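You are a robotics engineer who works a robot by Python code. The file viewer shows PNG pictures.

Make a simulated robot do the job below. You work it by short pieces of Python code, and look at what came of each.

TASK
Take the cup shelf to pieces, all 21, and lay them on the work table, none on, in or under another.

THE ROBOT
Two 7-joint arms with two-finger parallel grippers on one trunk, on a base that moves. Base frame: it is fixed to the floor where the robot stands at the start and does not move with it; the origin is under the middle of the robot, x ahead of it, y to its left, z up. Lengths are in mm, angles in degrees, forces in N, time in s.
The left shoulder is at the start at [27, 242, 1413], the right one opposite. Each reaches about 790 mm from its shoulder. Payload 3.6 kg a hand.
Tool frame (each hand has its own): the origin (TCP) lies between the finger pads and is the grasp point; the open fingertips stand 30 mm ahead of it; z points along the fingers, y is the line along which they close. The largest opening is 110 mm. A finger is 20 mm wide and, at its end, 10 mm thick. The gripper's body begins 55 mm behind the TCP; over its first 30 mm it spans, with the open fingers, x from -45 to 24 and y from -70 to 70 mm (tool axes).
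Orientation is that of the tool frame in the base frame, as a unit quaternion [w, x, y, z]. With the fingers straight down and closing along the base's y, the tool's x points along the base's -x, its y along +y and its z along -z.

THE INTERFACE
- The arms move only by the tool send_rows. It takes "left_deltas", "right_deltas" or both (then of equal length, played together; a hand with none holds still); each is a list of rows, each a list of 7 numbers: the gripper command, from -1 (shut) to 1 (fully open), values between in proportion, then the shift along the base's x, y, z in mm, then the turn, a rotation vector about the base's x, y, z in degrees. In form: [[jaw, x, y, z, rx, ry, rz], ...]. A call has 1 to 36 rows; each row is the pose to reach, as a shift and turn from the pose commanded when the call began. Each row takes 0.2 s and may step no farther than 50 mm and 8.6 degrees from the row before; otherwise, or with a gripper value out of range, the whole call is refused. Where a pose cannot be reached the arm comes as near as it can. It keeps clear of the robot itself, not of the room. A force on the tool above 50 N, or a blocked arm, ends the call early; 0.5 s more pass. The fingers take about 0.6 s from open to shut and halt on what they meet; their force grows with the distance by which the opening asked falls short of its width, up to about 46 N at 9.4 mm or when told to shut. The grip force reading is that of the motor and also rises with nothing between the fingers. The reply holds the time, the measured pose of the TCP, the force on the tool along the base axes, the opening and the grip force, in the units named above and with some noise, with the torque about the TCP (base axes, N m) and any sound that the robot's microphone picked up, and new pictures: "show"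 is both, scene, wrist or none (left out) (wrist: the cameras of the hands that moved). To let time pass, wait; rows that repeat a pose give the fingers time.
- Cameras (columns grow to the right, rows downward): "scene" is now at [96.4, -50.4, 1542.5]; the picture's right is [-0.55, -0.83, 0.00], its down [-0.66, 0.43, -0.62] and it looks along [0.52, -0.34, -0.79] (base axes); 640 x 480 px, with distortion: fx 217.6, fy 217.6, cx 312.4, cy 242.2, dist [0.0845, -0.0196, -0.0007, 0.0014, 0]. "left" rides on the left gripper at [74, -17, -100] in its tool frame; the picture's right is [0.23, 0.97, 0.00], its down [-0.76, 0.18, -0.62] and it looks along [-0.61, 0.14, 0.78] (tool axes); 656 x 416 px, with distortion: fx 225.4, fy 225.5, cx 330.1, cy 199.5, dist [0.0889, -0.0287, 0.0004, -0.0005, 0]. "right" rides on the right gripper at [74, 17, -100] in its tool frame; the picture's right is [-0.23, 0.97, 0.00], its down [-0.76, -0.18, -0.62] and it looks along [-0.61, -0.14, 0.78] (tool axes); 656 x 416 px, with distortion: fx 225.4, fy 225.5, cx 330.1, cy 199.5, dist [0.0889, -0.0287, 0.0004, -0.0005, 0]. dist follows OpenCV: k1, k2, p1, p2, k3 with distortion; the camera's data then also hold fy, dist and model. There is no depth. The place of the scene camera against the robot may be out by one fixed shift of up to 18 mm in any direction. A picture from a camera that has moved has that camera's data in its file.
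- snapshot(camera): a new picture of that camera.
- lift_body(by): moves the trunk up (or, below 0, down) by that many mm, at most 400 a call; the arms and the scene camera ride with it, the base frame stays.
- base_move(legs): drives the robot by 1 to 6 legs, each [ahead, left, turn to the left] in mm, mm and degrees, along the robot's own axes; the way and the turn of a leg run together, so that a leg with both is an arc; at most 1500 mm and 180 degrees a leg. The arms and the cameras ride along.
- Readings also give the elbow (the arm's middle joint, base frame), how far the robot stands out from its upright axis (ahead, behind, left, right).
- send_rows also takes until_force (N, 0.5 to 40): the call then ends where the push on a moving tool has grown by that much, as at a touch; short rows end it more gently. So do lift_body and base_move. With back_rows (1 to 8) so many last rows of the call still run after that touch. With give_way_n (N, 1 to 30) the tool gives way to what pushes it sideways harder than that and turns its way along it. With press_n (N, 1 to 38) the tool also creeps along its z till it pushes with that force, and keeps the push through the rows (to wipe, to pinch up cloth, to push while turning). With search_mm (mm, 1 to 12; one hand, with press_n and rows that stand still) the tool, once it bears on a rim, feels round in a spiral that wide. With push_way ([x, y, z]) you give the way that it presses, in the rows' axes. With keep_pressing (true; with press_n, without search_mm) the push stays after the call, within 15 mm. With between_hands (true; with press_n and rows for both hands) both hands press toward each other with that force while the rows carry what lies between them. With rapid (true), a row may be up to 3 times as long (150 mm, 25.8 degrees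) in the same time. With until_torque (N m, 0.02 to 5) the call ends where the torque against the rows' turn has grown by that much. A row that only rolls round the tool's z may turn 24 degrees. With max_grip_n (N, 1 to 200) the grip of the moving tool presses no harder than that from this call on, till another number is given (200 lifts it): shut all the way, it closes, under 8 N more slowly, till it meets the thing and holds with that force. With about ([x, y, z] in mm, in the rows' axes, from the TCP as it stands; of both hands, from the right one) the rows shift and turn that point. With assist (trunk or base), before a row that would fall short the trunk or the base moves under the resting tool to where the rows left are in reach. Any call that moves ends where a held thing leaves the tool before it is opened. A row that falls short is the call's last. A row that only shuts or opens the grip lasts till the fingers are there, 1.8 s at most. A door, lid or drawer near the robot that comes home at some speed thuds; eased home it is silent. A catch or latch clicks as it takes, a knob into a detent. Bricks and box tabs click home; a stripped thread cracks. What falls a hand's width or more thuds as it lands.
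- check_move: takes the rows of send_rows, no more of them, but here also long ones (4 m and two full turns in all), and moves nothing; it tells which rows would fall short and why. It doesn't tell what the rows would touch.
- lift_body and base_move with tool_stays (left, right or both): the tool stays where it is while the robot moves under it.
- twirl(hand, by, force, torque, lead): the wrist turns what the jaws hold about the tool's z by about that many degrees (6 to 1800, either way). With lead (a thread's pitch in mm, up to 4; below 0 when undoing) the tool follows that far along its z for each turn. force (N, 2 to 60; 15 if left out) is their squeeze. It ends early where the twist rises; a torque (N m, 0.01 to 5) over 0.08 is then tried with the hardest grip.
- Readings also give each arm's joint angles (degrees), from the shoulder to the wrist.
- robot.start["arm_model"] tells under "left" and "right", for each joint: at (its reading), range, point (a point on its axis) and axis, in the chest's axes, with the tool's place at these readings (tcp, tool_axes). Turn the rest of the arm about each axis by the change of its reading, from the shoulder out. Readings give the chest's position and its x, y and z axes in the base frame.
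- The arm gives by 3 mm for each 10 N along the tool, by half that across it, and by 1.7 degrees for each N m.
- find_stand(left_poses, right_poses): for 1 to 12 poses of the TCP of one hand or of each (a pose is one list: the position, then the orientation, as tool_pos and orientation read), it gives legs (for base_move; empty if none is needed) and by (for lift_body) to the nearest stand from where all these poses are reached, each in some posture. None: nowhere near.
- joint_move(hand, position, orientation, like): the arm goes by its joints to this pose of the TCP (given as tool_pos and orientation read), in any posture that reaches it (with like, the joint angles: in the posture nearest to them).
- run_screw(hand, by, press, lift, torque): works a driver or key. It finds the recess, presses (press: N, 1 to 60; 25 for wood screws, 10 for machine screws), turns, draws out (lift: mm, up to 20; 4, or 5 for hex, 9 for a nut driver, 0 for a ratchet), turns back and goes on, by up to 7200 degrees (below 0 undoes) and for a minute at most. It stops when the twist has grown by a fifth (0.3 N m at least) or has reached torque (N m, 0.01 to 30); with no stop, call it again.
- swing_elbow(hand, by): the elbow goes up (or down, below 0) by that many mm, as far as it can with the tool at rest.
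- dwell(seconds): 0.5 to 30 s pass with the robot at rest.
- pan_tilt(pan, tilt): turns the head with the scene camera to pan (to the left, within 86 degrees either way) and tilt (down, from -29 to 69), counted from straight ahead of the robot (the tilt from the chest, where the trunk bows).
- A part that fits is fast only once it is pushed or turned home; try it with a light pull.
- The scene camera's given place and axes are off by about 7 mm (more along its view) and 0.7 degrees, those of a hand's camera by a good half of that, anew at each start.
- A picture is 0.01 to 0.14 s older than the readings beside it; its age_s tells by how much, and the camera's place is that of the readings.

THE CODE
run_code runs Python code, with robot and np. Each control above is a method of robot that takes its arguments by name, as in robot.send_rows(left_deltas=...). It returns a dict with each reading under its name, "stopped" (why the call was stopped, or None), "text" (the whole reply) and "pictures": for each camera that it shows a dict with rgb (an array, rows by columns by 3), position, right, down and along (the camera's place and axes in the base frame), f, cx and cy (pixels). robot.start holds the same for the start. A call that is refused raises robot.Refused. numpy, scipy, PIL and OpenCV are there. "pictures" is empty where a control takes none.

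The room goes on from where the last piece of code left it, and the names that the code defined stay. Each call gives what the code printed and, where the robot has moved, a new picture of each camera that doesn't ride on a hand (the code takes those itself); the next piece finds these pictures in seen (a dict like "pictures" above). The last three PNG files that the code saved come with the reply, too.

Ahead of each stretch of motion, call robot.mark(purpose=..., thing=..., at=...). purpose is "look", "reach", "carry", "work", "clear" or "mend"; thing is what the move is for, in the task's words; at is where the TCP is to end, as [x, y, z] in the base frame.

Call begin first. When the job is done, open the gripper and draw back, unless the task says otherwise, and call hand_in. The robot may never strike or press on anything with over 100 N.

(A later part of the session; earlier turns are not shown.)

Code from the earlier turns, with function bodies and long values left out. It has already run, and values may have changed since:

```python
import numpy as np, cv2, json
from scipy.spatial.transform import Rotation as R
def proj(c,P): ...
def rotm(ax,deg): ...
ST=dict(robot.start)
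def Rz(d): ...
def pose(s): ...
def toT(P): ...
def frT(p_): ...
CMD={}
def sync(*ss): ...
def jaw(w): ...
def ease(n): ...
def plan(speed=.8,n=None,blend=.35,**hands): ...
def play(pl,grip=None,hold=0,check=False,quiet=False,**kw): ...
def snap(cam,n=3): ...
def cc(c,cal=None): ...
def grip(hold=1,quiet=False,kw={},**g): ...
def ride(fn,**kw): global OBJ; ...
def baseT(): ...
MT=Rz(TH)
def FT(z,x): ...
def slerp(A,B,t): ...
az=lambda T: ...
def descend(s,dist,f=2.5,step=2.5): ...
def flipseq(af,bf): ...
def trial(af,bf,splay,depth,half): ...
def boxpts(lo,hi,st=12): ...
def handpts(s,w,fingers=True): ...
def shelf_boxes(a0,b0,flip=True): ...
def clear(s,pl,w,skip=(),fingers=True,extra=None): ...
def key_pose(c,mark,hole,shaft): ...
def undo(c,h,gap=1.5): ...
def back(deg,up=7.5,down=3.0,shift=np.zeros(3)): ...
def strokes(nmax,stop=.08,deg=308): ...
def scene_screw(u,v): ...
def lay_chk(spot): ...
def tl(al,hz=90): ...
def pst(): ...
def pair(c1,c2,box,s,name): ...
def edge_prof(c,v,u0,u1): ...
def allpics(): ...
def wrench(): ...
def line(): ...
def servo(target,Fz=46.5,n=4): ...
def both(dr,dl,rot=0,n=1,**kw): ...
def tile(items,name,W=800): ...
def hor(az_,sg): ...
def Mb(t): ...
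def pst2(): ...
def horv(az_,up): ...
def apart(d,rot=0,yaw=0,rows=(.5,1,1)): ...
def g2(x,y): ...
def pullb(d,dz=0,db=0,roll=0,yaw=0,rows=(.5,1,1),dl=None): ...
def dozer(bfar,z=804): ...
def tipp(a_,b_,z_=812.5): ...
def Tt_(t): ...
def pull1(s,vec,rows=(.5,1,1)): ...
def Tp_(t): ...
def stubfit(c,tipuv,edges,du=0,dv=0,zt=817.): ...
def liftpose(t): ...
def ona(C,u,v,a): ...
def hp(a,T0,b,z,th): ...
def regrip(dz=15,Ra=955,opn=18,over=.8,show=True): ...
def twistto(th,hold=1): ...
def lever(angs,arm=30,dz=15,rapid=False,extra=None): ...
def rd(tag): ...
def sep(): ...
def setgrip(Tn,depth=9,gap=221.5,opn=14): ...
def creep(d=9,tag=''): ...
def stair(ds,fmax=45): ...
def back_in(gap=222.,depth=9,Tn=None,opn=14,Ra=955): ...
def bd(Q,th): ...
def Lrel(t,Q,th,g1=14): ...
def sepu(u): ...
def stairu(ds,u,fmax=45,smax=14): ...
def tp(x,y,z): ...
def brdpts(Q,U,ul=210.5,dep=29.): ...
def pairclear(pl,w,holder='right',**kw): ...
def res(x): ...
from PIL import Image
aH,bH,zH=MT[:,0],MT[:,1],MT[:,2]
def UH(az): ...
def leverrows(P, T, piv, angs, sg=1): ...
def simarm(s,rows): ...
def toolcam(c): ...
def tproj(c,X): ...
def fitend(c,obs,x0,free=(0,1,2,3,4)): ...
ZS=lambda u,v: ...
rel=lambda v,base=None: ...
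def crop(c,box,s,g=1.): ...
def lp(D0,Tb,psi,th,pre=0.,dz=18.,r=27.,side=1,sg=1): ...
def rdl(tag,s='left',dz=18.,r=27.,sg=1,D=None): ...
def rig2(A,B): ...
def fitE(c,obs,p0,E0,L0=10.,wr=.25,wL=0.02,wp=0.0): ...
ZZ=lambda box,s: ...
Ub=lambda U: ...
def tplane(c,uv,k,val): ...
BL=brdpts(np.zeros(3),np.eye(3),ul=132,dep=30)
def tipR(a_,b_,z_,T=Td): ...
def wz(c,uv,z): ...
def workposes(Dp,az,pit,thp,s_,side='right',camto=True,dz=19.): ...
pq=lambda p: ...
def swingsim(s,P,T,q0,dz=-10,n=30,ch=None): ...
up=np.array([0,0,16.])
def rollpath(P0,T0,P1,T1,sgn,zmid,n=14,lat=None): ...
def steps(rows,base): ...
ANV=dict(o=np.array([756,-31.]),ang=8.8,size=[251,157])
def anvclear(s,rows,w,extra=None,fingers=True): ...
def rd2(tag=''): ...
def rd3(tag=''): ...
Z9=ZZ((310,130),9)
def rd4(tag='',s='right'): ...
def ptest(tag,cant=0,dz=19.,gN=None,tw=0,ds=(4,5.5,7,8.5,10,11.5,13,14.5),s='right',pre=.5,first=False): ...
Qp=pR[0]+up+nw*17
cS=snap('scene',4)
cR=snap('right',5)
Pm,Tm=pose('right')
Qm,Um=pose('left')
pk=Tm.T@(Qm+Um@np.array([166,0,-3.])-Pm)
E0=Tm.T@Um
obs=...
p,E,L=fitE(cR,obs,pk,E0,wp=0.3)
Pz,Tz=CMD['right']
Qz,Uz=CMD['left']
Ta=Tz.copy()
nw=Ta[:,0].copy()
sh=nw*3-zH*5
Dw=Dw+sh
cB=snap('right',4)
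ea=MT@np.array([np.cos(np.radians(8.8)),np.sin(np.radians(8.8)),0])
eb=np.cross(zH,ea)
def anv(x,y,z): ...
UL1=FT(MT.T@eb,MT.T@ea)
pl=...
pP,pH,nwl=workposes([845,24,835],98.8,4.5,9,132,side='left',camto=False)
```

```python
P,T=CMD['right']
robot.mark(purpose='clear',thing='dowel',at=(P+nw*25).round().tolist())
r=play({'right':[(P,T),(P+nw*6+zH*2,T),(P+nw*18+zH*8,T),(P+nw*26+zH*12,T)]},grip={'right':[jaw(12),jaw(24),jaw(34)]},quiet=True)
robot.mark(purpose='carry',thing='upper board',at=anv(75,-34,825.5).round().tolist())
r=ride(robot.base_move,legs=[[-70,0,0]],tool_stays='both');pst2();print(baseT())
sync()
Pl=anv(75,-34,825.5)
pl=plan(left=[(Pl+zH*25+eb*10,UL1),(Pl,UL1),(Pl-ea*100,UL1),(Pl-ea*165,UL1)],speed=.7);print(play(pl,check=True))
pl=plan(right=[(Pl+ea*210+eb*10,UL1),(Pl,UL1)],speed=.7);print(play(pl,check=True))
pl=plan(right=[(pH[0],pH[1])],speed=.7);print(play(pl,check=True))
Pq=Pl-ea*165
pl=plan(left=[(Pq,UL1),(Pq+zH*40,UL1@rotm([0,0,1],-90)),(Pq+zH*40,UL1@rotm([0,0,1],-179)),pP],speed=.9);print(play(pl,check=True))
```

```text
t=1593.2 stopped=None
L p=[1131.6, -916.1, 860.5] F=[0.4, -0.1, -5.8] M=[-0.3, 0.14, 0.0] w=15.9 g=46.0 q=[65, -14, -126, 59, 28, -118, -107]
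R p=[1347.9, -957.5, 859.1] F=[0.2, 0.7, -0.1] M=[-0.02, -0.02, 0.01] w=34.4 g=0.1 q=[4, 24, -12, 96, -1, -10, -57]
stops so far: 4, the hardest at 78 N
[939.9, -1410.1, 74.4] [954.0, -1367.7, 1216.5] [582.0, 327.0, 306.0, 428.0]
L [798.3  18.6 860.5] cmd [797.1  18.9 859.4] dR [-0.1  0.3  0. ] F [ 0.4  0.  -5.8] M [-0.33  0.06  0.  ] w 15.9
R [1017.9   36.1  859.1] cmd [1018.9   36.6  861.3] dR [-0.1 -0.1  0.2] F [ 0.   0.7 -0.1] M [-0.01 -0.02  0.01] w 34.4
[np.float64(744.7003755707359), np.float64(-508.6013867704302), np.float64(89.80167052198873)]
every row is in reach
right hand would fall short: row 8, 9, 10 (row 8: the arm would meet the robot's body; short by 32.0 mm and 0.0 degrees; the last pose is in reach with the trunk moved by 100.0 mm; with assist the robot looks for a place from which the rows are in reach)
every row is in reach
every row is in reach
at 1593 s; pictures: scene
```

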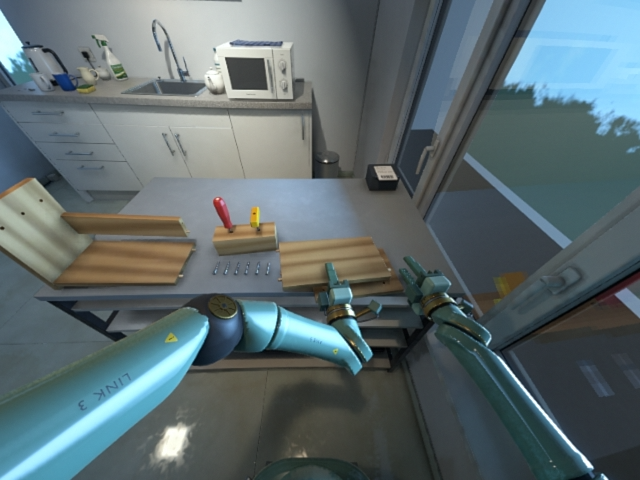

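```python
cR=snap('right',4);Image.fromarray(crop(cR,(300,60,560,260),5,.8)).save('a.png')
cL=snap('left',4);Image.fromarray(crop(cL,(200,0,560,260),3,.8)).save('b.png')
for c in(cR,cL):
    off=np.array([0,1.1]) if c['cam']=='left' else np.array([2.9,2.4])
    print((proj(cc(c),[anv(x,0,817) for x in(0,75,150,251)]+[anv(251,157,817)])-off).round(1))
```

```text
[[439.1 366.3]
 [437.7 342.7]
 [435.7 307.5]
 [431.5 219.7]
 [354.3 119.4]]
[[   389.3    314.4]
 [   447.9    224.8]
 [   631.4    -59.7]
 [ 34333.  -60951.8]
 [   425.9   -111. ]]
at 1593 s; pictures: a.png, b.png
```

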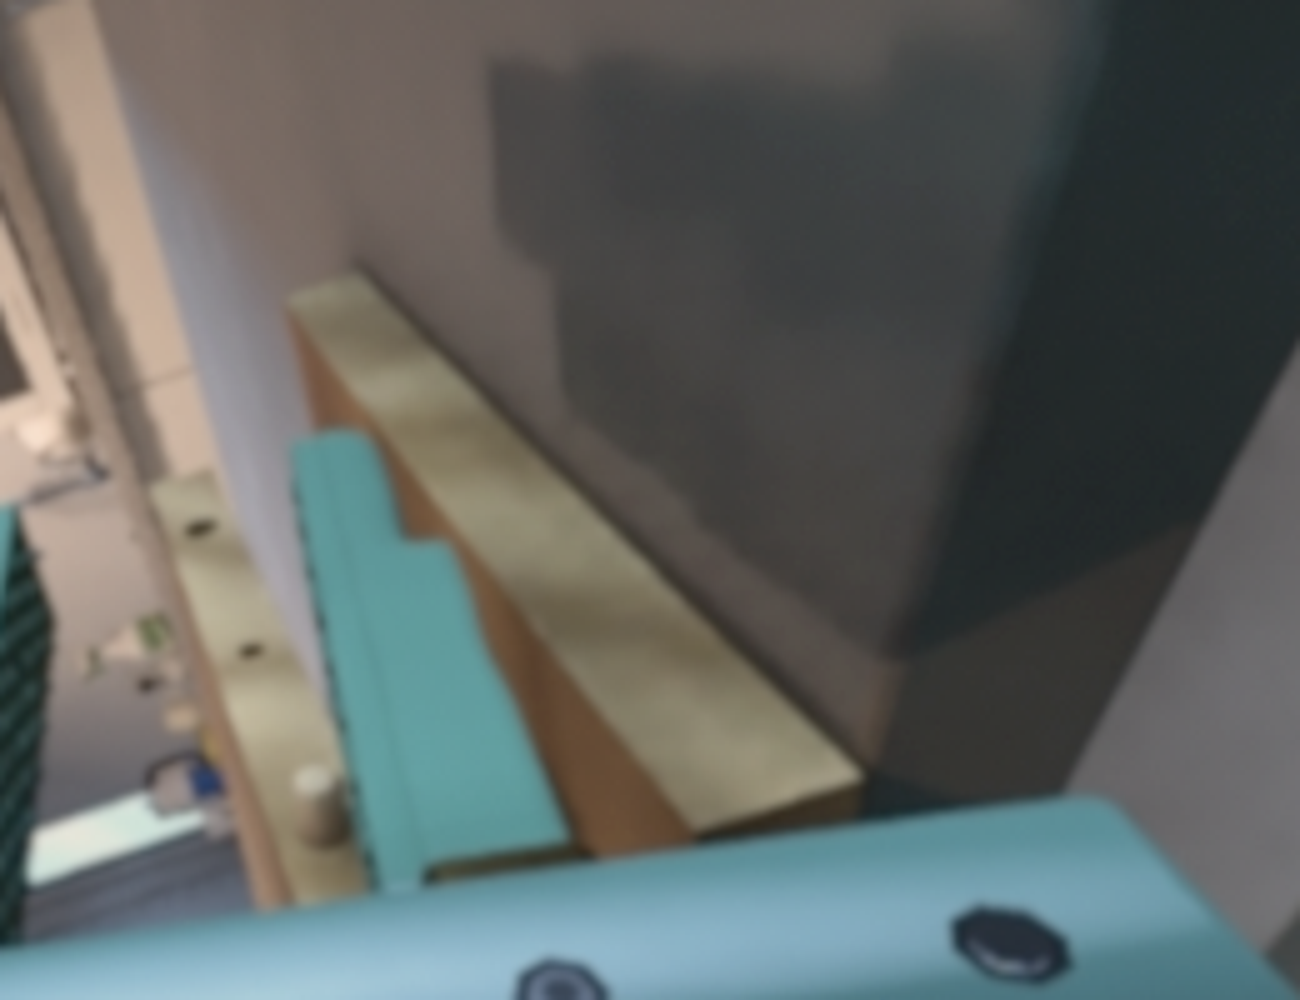

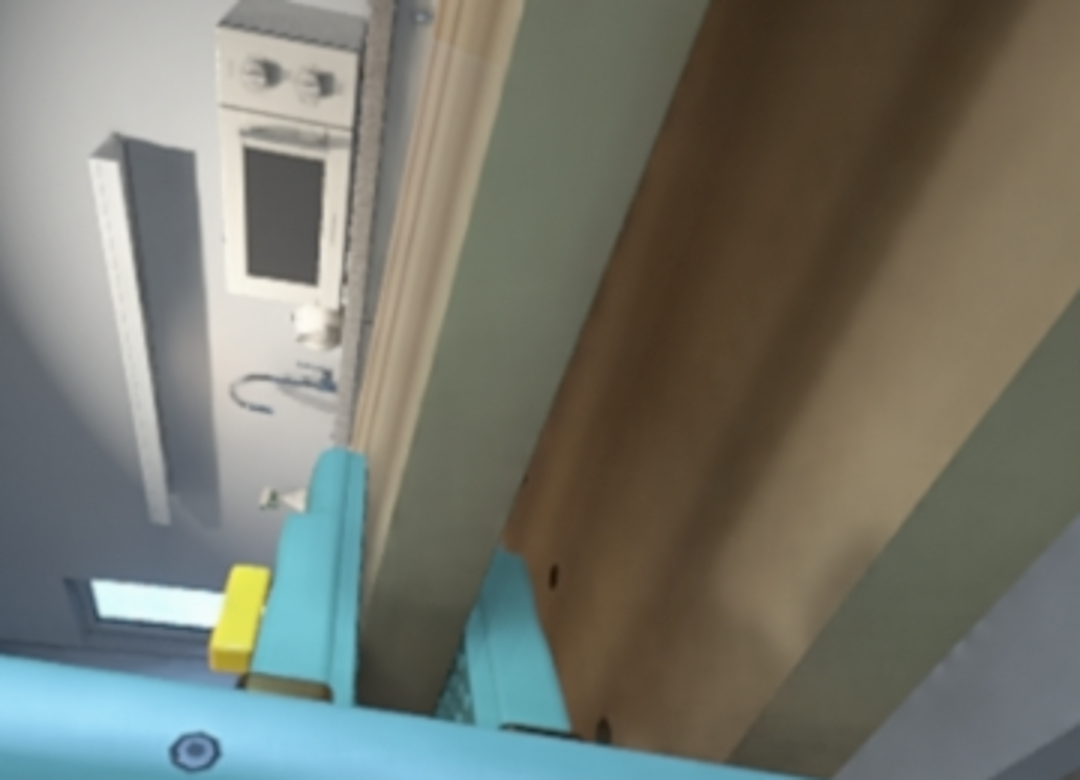

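```python
toA=lambda X:np.r_[(np.array(X[:2])-ANV['o'])@Rz(ANV['ang'])[:2,:2],X[2]].round(1)
Zr=ZZ((300,60),5);Zl=ZZ((200,0),3)
print([toA(wz(cR,Zr(*p_),z)).tolist() for p_,z in[((698,835),817),((864,774),801),((288,301),817),((358,272),801)]])
print([toA(wz(cL,Zl(*p_),z)).tolist() for p_,z in[((725,760),817),((900,525),817),((1078,292),817),((835,775),801),((1078,517),801)]])
```

```text
[[253.1, -7.0, 817.0], [253.6, -6.4, 801.0], [256.1, 141.2, 817.0], [253.9, 147.3, 801.0]]
[[64.7, -5.4, 817.0], [101.5, -5.5, 817.0], [122.5, -5.6, 817.0], [63.1, -4.6, 801.0], [104.1, -4.8, 801.0]]
at 1593 s; pictures: none, as the robot has not moved
```

```python
ANV['o']=np.array([759.4,-36.5])
Pl=anv(88,-33.5,825.)
P,T=CMD['left'];Q,U=CMD['right']
Rp=anv(265,-112,868)
pl=plan(left=[(Pl+zH*30+eb*6,UL1),(Pl+zH*6,UL1)],right=[(Q+ea*45-eb*45+zH*10,slerp(U,UL1,.5)),(Rp,UL1)],speed=.7)
t=play(pl,check=True);ac=anvclear('left',pl['left'],16);pc=pairclear(pl,34,holder='left',ul=132,dep=30);print(t,ac,pc,anvclear('left',pl['left'],None,BL))
if 'short' not in t and min(x[0] for x in pc)>12:
    robot.mark(purpose='carry',thing='upper board',at=Pl.round().tolist())
    r=play(pl,quiet=True);print(r['stopped']);pst2()
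    r=descend('left',9,f=3,step=2.2);pst2()
    cL=snap('left',4);Image.fromarray(crop(cL,(200,0,560,260),3,.8)).save('b.png')
```

```text
left hand would fall short: row 6, 7 (row 6: the arm would meet the robot's body; short by 11.0 mm and 0.0 degrees; the last pose is in reach with the trunk moved by -50.0 mm; with assist the robot looks for a place from which the rows are in reach) [11, 18, 16, 15, 17, 3, 3] [(37, 38), (47, 40), (51, 42), (31, 44), (16, 42), (13, 27), (19, 22)] [22, 24, 26, 28, 26, 11, 6]
at 1593 s; pictures: scene
```

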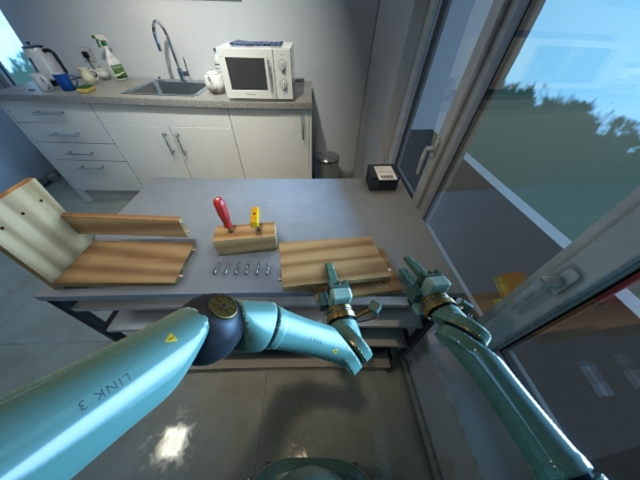

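```python
Pl=anv(70,-33.5,825.)
Rp=anv(285,-112,868)
pl=plan(left=[(Pl+zH*30+eb*6,UL1),(Pl+zH*6,UL1)],right=[(Q+ea*55-eb*45+zH*10,slerp(U,UL1,.5)),(Rp,UL1)],speed=.7)
t=play({'left':pl['left']+[(Pl-zH*3,UL1)],'right':pl['right']+pl['right'][-1:]},check=True);ac=anvclear('left',pl['left'],16);pc=pairclear(pl,34,holder='left',ul=132,dep=30);print(t,ac,pc,[x[2].round().tolist() for x in simarm('right',pl['right'])[::2]])
if 'short' not in t and min(x[0] for x in pc)>12:
    robot.mark(purpose='carry',thing='upper board',at=Pl.round().tolist())
    r=play(pl,quiet=True);print(r['stopped']);pst2()
    r=descend('left',9,f=3,step=2.2);pst2()
    cL=snap('left',4);Image.fromarray(crop(cL,(200,0,560,260),3,.8)).save('b.png')
```

```text
every row is in reach [11, 18, 17, 16, 17, 13, 2, 3] [(38, 38), (51, 39), (63, 41), (66, 43), (53, 45), (47, 39), (43, 26), (43, 22)] [[1109.0, -435.0, 925.0], [1131.0, -464.0, 936.0], [1120.0, -515.0, 939.0], [1099.0, -563.0, 946.0]]
None
L [832.9 -58.7 831.3] cmd [833.7 -58.9 831. ] dR [-0.   0.2 -0. ] F [ 0.4  0.2 -6.2] M [-0.26  0.05  0.03] w 15.9
R [1060.1 -104.9  869.6] cmd [1058.2 -103.6  868. ] dR [-0.5 -0.1  0.3] F [-0.2  0.  -0.5] M [ 0.06  0.01 -0.02] w 34.4
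t=1597.1 stopped=stopped in row 5 (left hand): the force on the tool changed by as much as was asked; the commanded pose now lies on the row's line, as far along as the tool got
L p=[1145.2, -1000.3, 823.9] F=[-1.3, 0.6, -1.8] M=[-0.15, 0.25, -0.08] w=15.9 g=46.1 q=[49, -18, -118, 52, 14, -124, -105]
R p=[1351.1, -1104.7, 869.6] F=[0.0, -0.1, 0.5] M=[0.0, 0.01, 0.02] w=34.4 g=0.0 q=[-24, 21, 4, 111, -11, 13, -66]
left joints allow a turn about the tool's z of: [70.0, -60.0]
stops so far: 4, the hardest at 78 N
stopped in row 5 (left hand): the force on the tool changed by as much as was asked; the commanded pose now lies on the row's line, as far along as the tool got
L [833.8 -59.  823.9] cmd [833.8 -59.  823.9] dR [0. 0. 0.] F [-1.4  0.2 -1.8] M [-0.21  0.2  -0.08] w 15.9
R [1060.  -105.   869.6] cmd [1058.2 -103.6  868. ] dR [-0.5 -0.1  0.3] F [ 0.  -0.1  0.5] M [-0.    0.01  0.02] w 34.4
at 1597 s; pictures: scene, b.png
```

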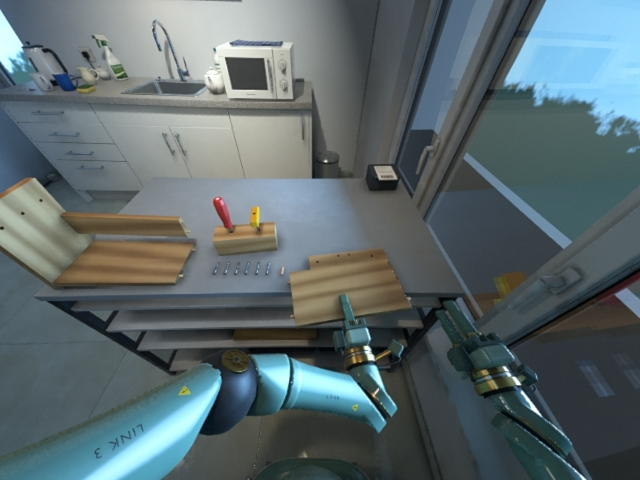

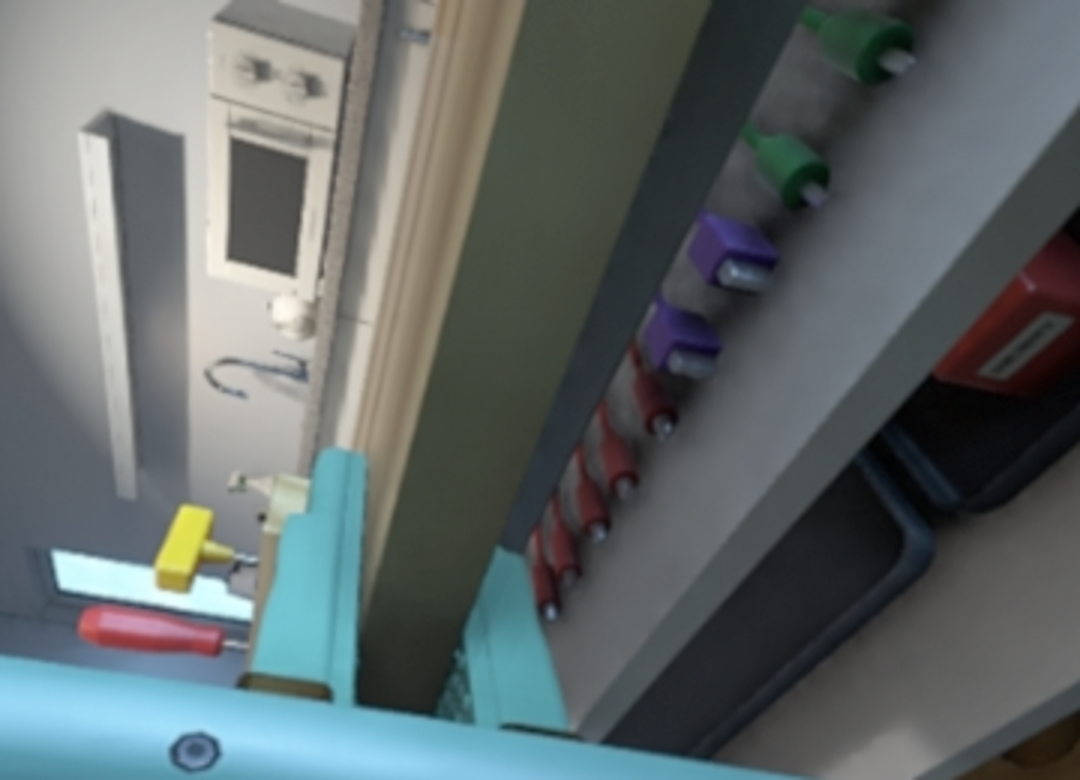

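```python
P,T=CMD['left'];Pl=P.copy()
robot.mark(purpose='clear',thing='upper board',at=(P-ea*190).round().tolist())
r=play({'left':[(P,T)]*3},grip={'left':[jaw(19),jaw(24),jaw(28)]},quiet=True);pst2()
cL=snap('left',4);Image.fromarray(crop(cL,(200,0,560,260),3,.8)).save('b.png')
Q,U=CMD['right']
Rg=Pl+zH*.5
pl=plan(left=[(P-ea*40-eb*14,UL1),(P-ea*150-eb*25,UL1),(P-ea*235-eb*25+zH*25,UL1)],right=[(Rg+ea*150-eb*76+zH*20,UL1),(Rg+ea*50-eb*74,UL1),(Rg-eb*72,UL1)],speed=.7)
print(len(pl['left']),play(pl,check=True),anvclear('left',pl['left'],28),clear('left',pl['left'],28,skip=('SR',)))
```

```text
L [833.1 -58.4 823. ] cmd [833.8 -59.  823.9] dR [-0.1 -0.1 -0.1] F [-0.2  0.5 -1.2] M [0.01 0.01 0.02] w 27.6
R [1060.  -105.1  869.7] cmd [1058.2 -103.6  868. ] dR [-0.5 -0.1  0.3] F [-0.9  0.2 -1.3] M [-0.01  0.02 -0.01] w 34.4
9 every row is in reach [6, 15, 20, 31, 61, 93, 125, 150, 158] {'table': (32, 0)}
at 1598 s; pictures: scene, b.png
```

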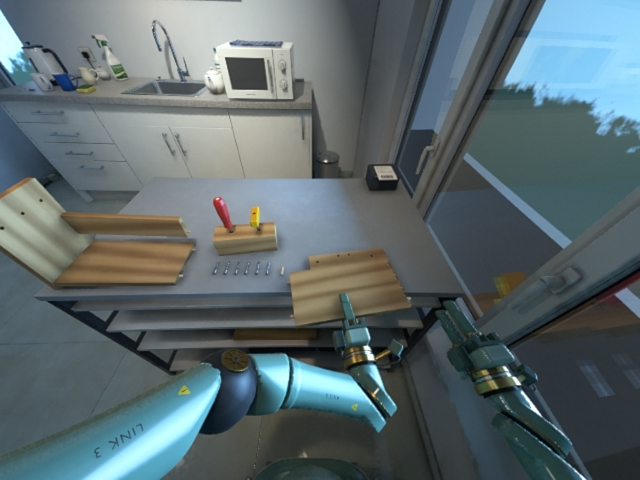

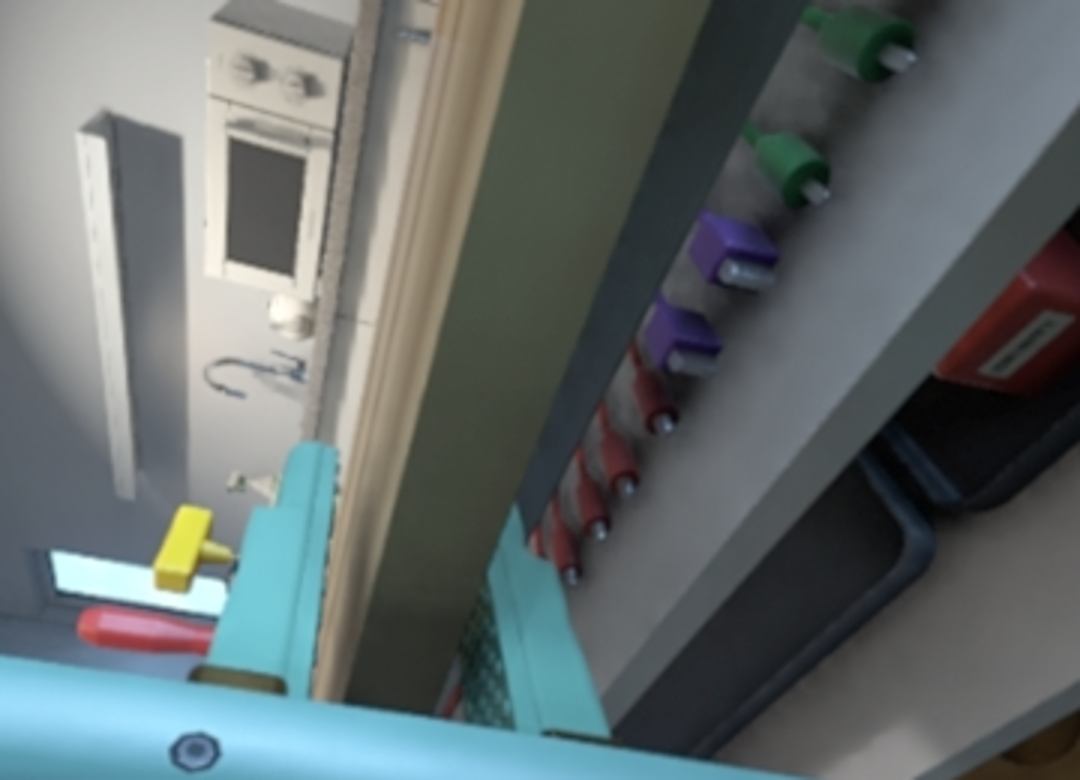

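```python
pl=plan(left=[(P-ea*40-eb*14,UL1),(P-ea*150-eb*25,UL1),(P-ea*240-eb*20,UL1)],right=[(Rg+ea*160-eb*78+zH*20,UL1),(Rg+ea*60-eb*76,UL1),(Rg-eb*72,UL1)],speed=.7)
t=play(pl,check=True);print(t)
if 'short' not in t:
    robot.mark(purpose='reach',thing='upper board',at=Rg.round().tolist())
    r=play(pl,grip={'left':[jaw(30)],'right':[jaw(32)]},quiet=True,hold=1);print(r['stopped']);pst2()
    cR=snap('right',4);Image.fromarray(crop(cR,(180,0,480,300),4,.8)).save('a.png')
```

```text
every row is in reach
None
L [ 600.2 -117.3  823.8] cmd [ 599.7 -115.5  823.9] dR [-0.4  0.1 -0. ] F [-0.5 -0.5  1.1] M [-0.01  0.02  0.03] w 29.9
R [ 849.1 -131.3  827.3] cmd [ 844.8 -130.1  824.4] dR [-0.5 -0.   0.2] F [ 0.6  0.1 -0.5] M [-0.04  0.01  0.  ] w 32.2
at 1601 s; pictures: scene, a.png
```

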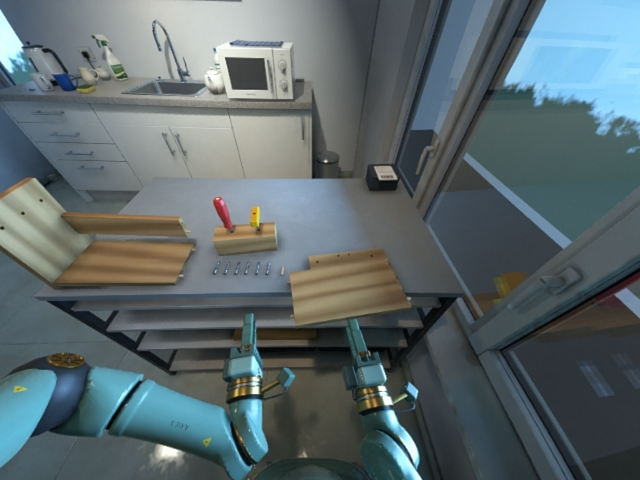

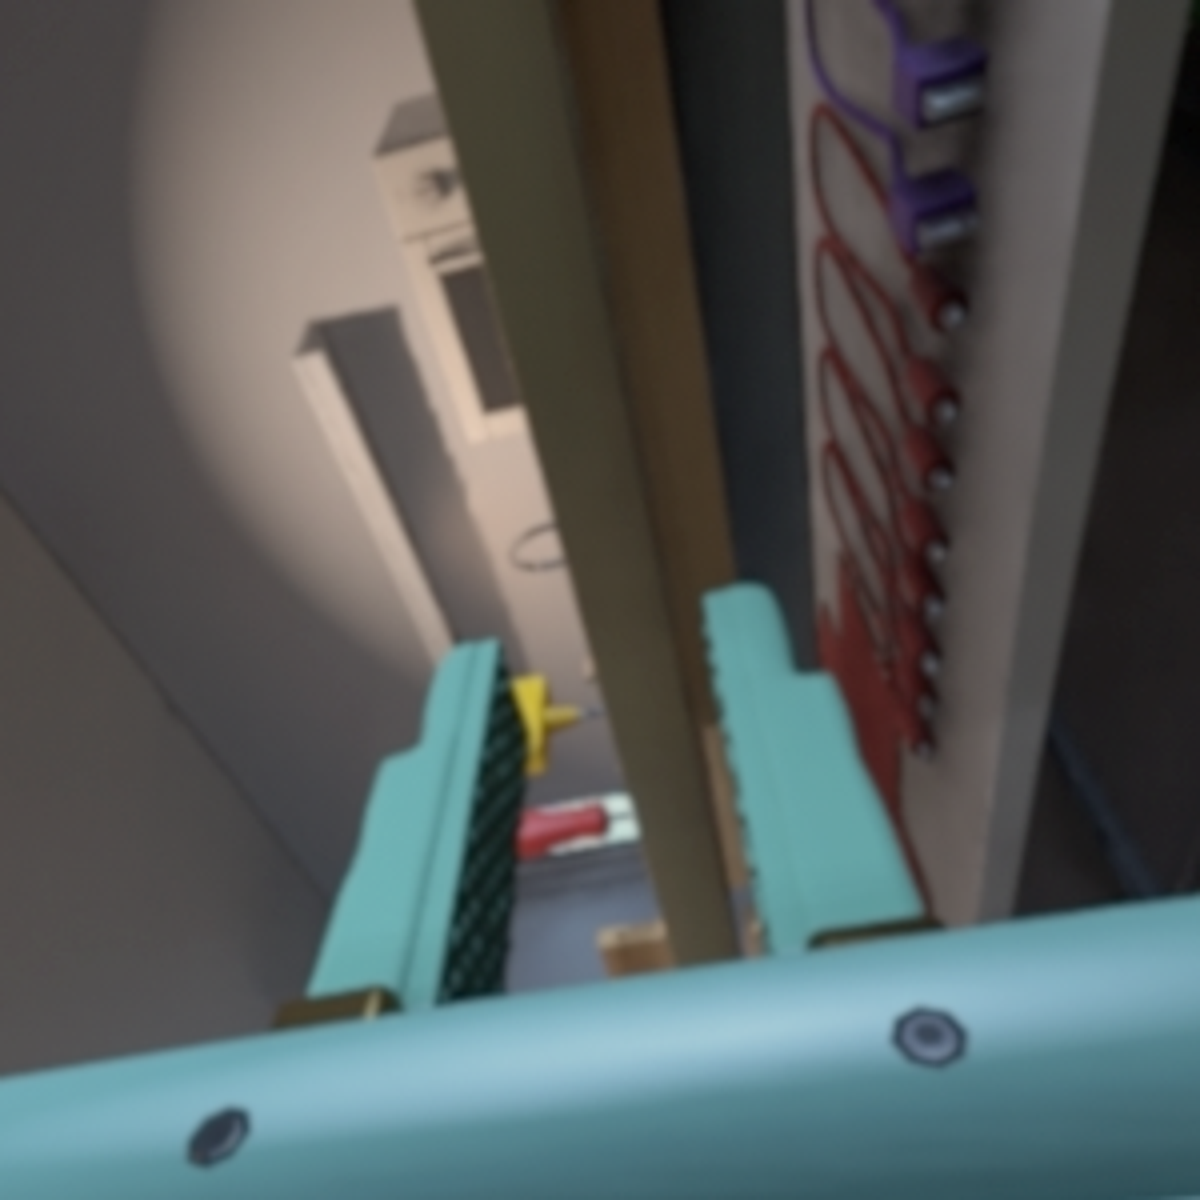

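```python
Z=ZZ((180,0),4)
E=np.array([tplane(cR,Z(*p_),2,43.) for p_ in[(413,3),(555,3),(588,640),(672,640),(672,960),(735,955)]]);print(E.round(1))
ym=E[2:4,1].mean()
Q,U=CMD['right'];Qm=pose('right')[0];d=U.T@(np.array(Pl)+[0,0,0]-Qm);print(d.round(1),ym)
Q1=Q+U@np.array([d[0]-1,(ym+d[1])/2,d[2]-1.5])
pl=plan(right=[(Q1-U[:,2]*45,U),(Q1,U)],speed=.7);n=len(pl['right'])
r=play(pl,grip={'right':[jaw(32)]*(n-1)+[jaw(26)]},quiet=True);print(r['stopped']);pst2()
r=grip(right=-1,quiet=True);pst2()
cR=snap('right',4);Image.fromarray(crop(cR,(180,0,480,300),4,.8)).save('a.png')
```

```text
[[ 82.9  -5.5  43. ]
 [ 79.3  10.7  43. ]
 [ -3.2  -4.6  43. ]
 [ -6.6  10.2  43. ]
 [-93.5  -4.6  43. ]
 [-95.   10.4  43. ]]
[-4.   3.4 73.8] 2.8389728668111216
None
L [ 600.2 -117.3  823.8] cmd [ 599.7 -115.5  823.9] dR [-0.4  0.1 -0. ] F [-1.  -0.3 -0.2] M [-0.   -0.02 -0.01] w 29.9
R [831.5 -60.7 823.8] cmd [828.8 -59.4 821.3] dR [-0.4  0.1  0.3] F [ 0.1 -0.7  0.1] M [0.01 0.   0.02] w 26.0
L [ 600.2 -117.4  823.7] cmd [ 599.7 -115.5  823.9] dR [-0.4  0.1 -0. ] F [-0.1 -0.  -0.7] M [-0.01 -0.   -0.01] w 29.9
R [831.4 -60.6 824.1] cmd [828.8 -59.4 821.3] dR [-0.   0.1  0.2] F [-0.6  0.   0.9] M [0.17 0.03 0.1 ] w 15.9
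at 1604 s; pictures: scene, a.png
```

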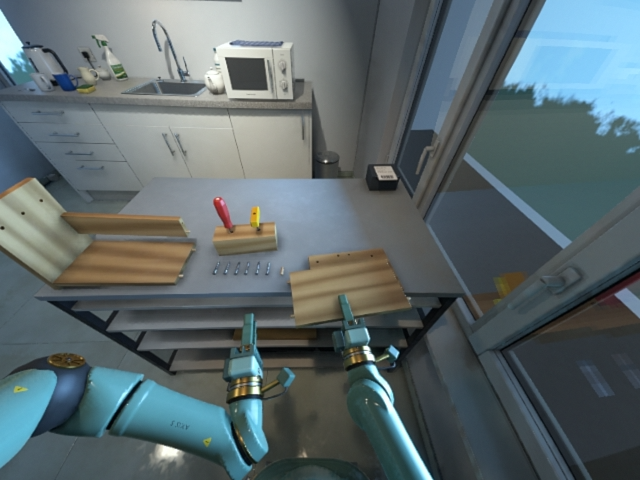

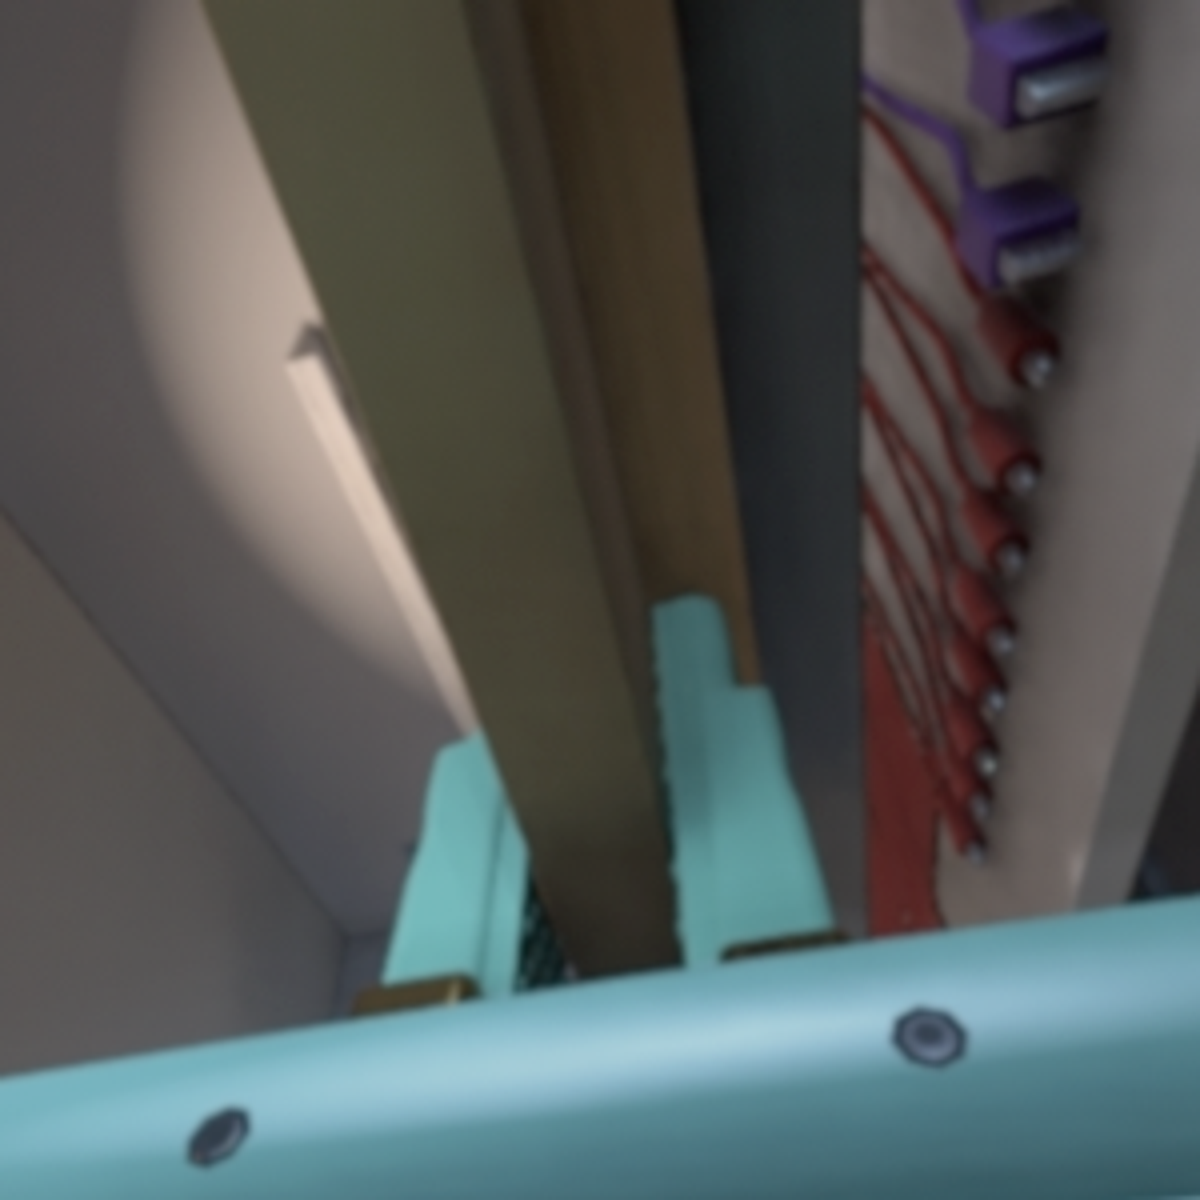

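```python
sync('right')
Dp=toT(anv(92,44,835));pP,pH,nwl=workposes(Dp,98.8,4.5,9,130,side='left',camto=False)
P,T=CMD['left'];Q,U=CMD['right']
Pp=pP[0]+up+nwl*17
n=14;f=ease(n)[0]
Tf=pP[1]@np.diag([-1.,-1,1]);rows=[]
mid=plan(left=[(frT([660,-70,890]),T),(Pp+nwl*45+zH*15,T),(Pp,T)],n=n)['left']
for i,t in enumerate(f):
    u=min(1,t/.85);u=u*u*(3-2*u)*.5+u*.5
    rows.append((mid[i][0],slerp(T,Tf,u)@rotm([0,0,1],-180*u)))
rr=plan(right=[(Q+zH*42,U),(pH[0]+up+zH*10-eb*20,pH[1]),(pH[0]+up,pH[1])],n=10)['right'];rr+=rr[-1:]*(n-len(rr))
pl={'left':rows,'right':rr}
BR=brdpts(np.zeros(3),np.eye(3),ul=130,dep=29)
t=play(pl,check=True);pc=pairclear(pl,18,holder='right',ul=130,dep=29)
print(steps(rows,(P,T)),t,pc,anvclear('left',rows,20),anvclear('right',rr,16),clear('left',rows,20,skip=('SR',)),clear('right',rr,16,skip=('SR',)))
if 'short' not in t and min(x[0] for x in pc)>6 and min(anvclear('left',rows,20))>4 and min(anvclear('right',rr,16))>2:
    robot.mark(purpose='reach',thing='dowel',at=pP[0].round().tolist())
    r=play(pl,grip={'left':jaw(18)},hold=1,rapid=True);pst2();print(ST['stands out'])
    cL=snap('left',5);Image.fromarray(crop(cL,(295,130,355,235),9,.7)).save('a.png')
    Pm,Tm=pose('left');Qm,Um=pose('right');pk=Tm.T@(Qm+Um@np.array([-130,0,-1.5])-Pm);E0=Tm.T@(Um@np.diag([-1.,-1,1]));print('kinematic',pk.round(1),np.degrees(R.from_matrix(E0).as_rotvec()).round(1))
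```

```text
(25, np.float64(24.1)) every row is in reach [(78, 22), (72, 44), (72, 57), (64, 56), (65, 55), (76, 54), (77, 53), (92, 52), (85, 45), (70, 42), (45, 42), (24, 42), (14, 42), (11, 42)] [158, 146, 128, 110, 100, 85, 75, 61, 34, 22, 17, 11, 8, 7] [5, 18, 32, 28, 27, 28, 29, 29, 14, 8, 8, 8, 8, 8] {'table': (23, 13)} {'table': (7, 13)}
t=1609.0 stopped=None
L p=[1145.9, -942.6, 850.2] F=[0.4, 0.0, 0.4] M=[0.02, -0.02, -0.01] w=18.9 g=0.0 q=[36, -10, -76, 63, -29, -93, 40]
R p=[1305.4, -937.1, 860.3] F=[-0.4, 0.0, -5.1] M=[-0.28, 0.1, -0.02] w=15.9 g=46.2 q=[6, 13, -12, 90, 55, 5, -140]
left joints allow a turn about the tool's z of: [260.0, -40.0]
right joints allow a turn about the tool's z of: [330.0, -150.0]
stops so far: 4, the hardest at 78 N
L [819.2  -3.2 850.2] cmd [819.6  -1.6 851.8] dR [0.2 0.1 0.4] F [0.4 0.1 0.4] M [ 0.02 -0.01 -0.01] w 18.9
R [971.5  44.5 860.3] cmd [971.2  43.8 861.2] dR [-0.5 -0.1  0.2] F [-0.4 -0.1 -5.1] M [-0.3   0.02 -0.02] w 15.9
[586.0, 327.0, 303.0, 370.0]
kinematic [-28.3   1.1  21.7] [-8.3 -0.1 -0. ]
at 1609 s; pictures: scene, a.png
```

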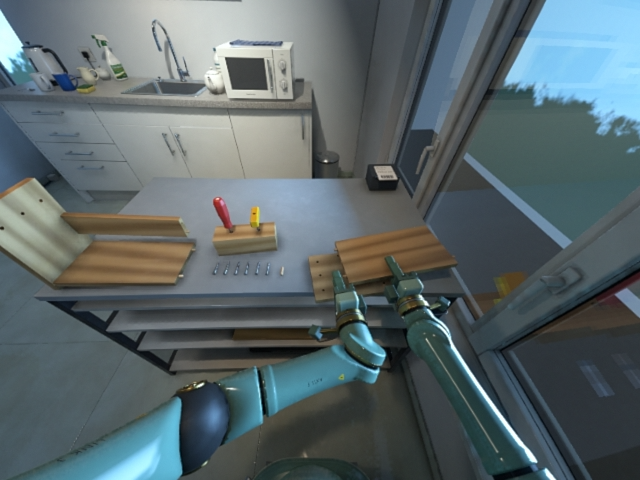

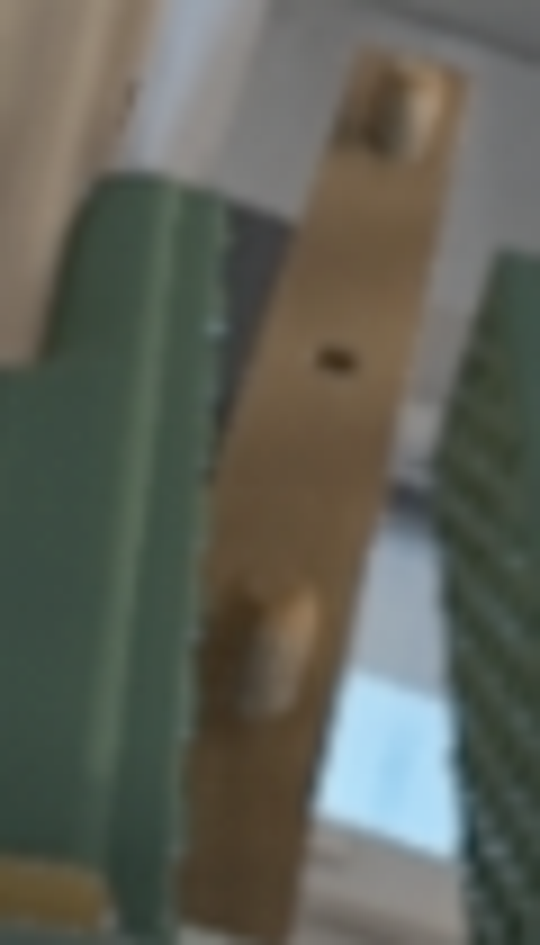

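```python
Z9L=ZZ((295,130),9)
obs=[([0,0,0],Z9L(255,695)),(('tip',0,0,0),Z9L(280,592)),([0,0,51],Z9L(337,360)),([0,0,102],Z9L(388,140)),([0,-8,132],Z9L(360,45)),([0,8,132],Z9L(470,72))]
p,E,L=fitE(cL,obs,pk,E0,wp=0.3)
def rd5(tag=''):
    n_=CMD['left'][1][:,0];h_=np.cross(n_,zH);h_/=np.linalg.norm(h_);B=np.stack([n_,h_,zH],1)
    FL=np.array(ST['left_force']);FR=np.array(ST['right_force'])
    print(tag,'t',ST['clock'],'FL',(FL@B).round(1),'ML',(np.array(ST['left_torque'])@B).round(2),'FR',(FR@B).round(1),'MR',(np.array(ST['right_torque'])@B).round(2),'|F| %.0f %.0f'%(np.linalg.norm(FL),np.linalg.norm(FR)),'zL %.1f zR %.1f'%(pose('left')[0][2],pose('right')[0][2]),'sep %.1f'%-sepu(n_),'w',ST['left_gripper_width'],ST['right_gripper_width'])
P,T=CMD['left'];Q,U=CMD['right'];nw=T[:,0].copy();gap=-10-p[0]
P1=P+T@np.array([-(gap+1.2)+2,p[1],p[2]-19])-zH*7;Q1=Q+nw*2-zH*7
f=[.2,.55,.85,1,1]
r=play({'left':[(P+(P1-P)*t,T) for t in f],'right':[(Q+(Q1-Q)*t,U) for t in f]},grip={'left':[jaw(17),jaw(14),jaw(11.5),jaw(10.5)]},quiet=True);rd5('in')
cA=snap('left',4)
robot.mark(purpose='work',thing='dowel',at=(P1-zH*9).round().tolist())
r=grip(left=-1,quiet=True);rd5('shut');cB=snap('left',4)
Image.fromarray(np.concatenate([crop(c,(300,140,360,230),9,.7) for c in(cA,cB)],1)).save('a.png')
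if 5.3<ST['left_gripper_width']<6.7:
    P,T=CMD['left'];Q,U=CMD['right'];dz_=pose('left')[0][2]-834.5
    r=play({'left':[(P-zH*d,T) for d in(dz_*.4,dz_*.9,dz_+3,dz_+6)],'right':[(Q-zH*d,U) for d in(dz_*.4,dz_*.9,dz_,dz_)]},quiet=True);rd5('down')
```

```text
p [-26.7   1.8  22. ] rot [ 0.5 -0.  -0.5] L 10.2 res [-0.  -0.6  0.   0.  -0.2  0.9  0.2  1.2 -0.5 -0.9  0.4 -0.4]
in t 1610.3 FL [ 4.3 -3.  -1.2] ML [ 0.03  0.05 -0.05] FR [-3.7  2.4 -4.2] MR [ 0.26  0.19 -0.15] |F| 5 6 zL 847.8 zR 852.8 sep 140.0 w 11.1 15.9
shut t 1611.0 FL [ 3.  -0.3  1. ] ML [-0.01  0.08 -0.1 ] FR [-3.2  0.5 -2.1] MR [0.38 0.42 0.11] |F| 3 4 zL 847.7 zR 852.7 sep 139.8 w 5.9 15.9
down t 1612.1 FL [ 2.6 -0.1 14.2] ML [ 0.18  0.22 -0.01] FR [-4.7 -1.  -2.6] MR [0.15 0.43 0.18] |F| 15 6 zL 834.9 zR 840.8 sep 138.9 w 5.8 15.9
at 1612 s; pictures: scene, a.png
```

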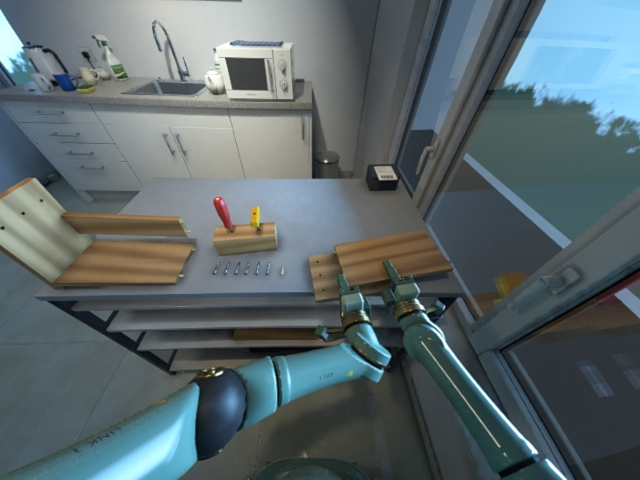

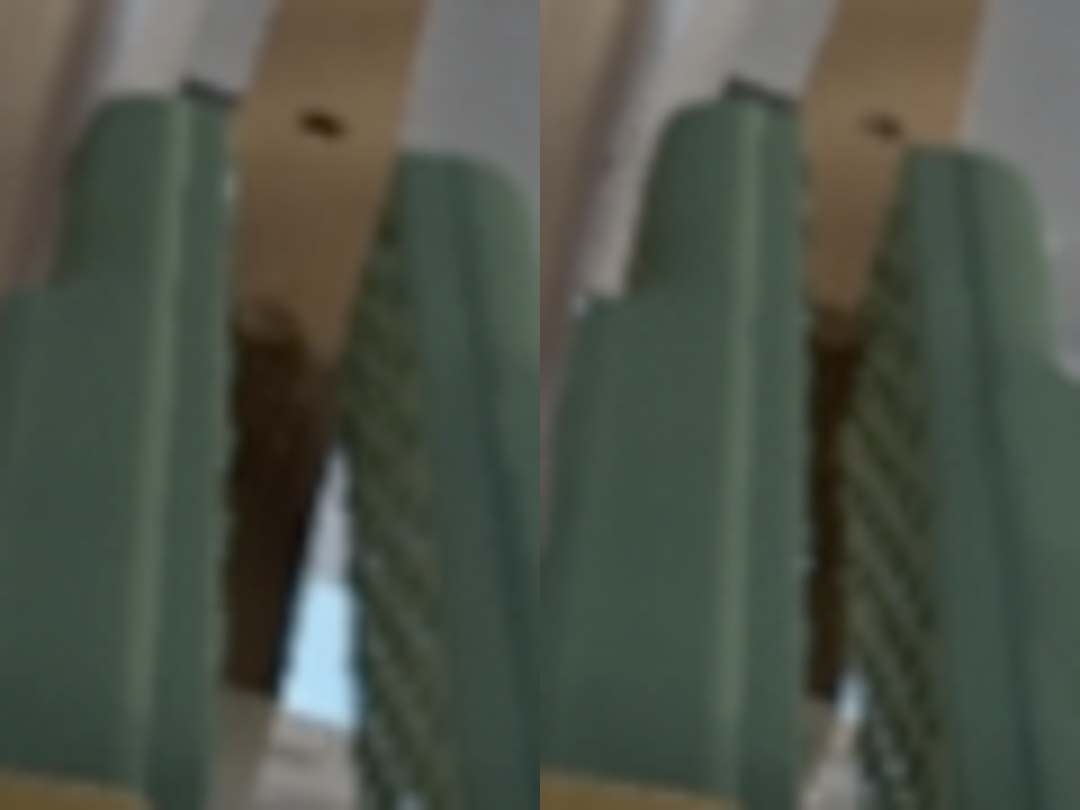

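```python
P,T=CMD['left'];Q,U=CMD['right'];nw=T[:,0].copy()
r=play({'left':[(P-zH*4,T),(P-zH*7.5+nw*1.5,T)],'right':[(Q,U),(Q-nw*2.5,U)]},quiet=True);rd5('press')
P=P-zH*7.5
s0=-sepu(nw);cs_=[snap('left',3)]
for dr_,dl_ in[(6.5,4),(9,5.5),(11,7),(12.7,7.5),(14.2,8),(15.7,8)]:
    r=play({'left':[(P+nw*dl_,T)],'right':[(Q-nw*dr_,U)]},quiet=True);rd5((dr_,dl_));cs_.append(snap('left',3))
    if r['stopped'] or max(np.linalg.norm(ST['left_force']),np.linalg.norm(ST['right_force']))>45.5 or -sepu(nw)-s0>4.5: print(r['stopped']);break
Image.fromarray(np.concatenate([crop(c,(316,145,346,225),7,.6) for c in cs_],1)).save('a.png')
```

```text
press t 1613.1 FL [ 4.9  0.8 34.8] ML [0.07 0.45 0.  ] FR [-3.2  1.2 -4.2] MR [ 0.22  0.44 -0.11] |F| 36 6 zL 833.3 zR 841.4 sep 140.0 w 5.7 15.9
(6.5, 4) t 1613.6 FL [-4.1  1.1 33.7] ML [ 0.08  0.45 -0.1 ] FR [ 9.1  2.4 -4.2] MR [ 0.28  0.35 -0.34] |F| 34 10 zL 833.4 zR 841.5 sep 140.3 w 5.7 15.9
(9, 5.5) t 1614.1 FL [-8.8  3.7 34.4] ML [ 0.02  0.5  -0.17] FR [11.1  1.5 -3.5] MR [ 0.31  0.36 -0.33] |F| 35 11 zL 834.4 zR 841.6 sep 140.7 w 5.7 15.9
(11, 7) t 1614.5 FL [-11.8   3.2  30.2] ML [ 0.02  0.38 -0.22] FR [14.9  1.3 -4.1] MR [ 0.3   0.36 -0.24] |F| 32 15 zL 834.5 zR 840.7 sep 141.6 w 5.7 15.9
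(12.7, 7.5) t 1615.0 FL [-13.6   2.   30.9] ML [ 0.02  0.44 -0.34] FR [14.3  0.6 -3.2] MR [ 0.28  0.41 -0.16] |F| 33 14 zL 834.5 zR 841.5 sep 143.9 w 5.7 15.9
(14.2, 8) t 1615.6 FL [-13.9   1.8  30.9] ML [ 0.06  0.4  -0.26] FR [13.7 -0.6 -4.2] MR [0.25 0.42 0.06] |F| 33 14 zL 834.2 zR 841.2 sep 146.0 w 5.2 15.9
None
at 1616 s; pictures: scene, a.png
```

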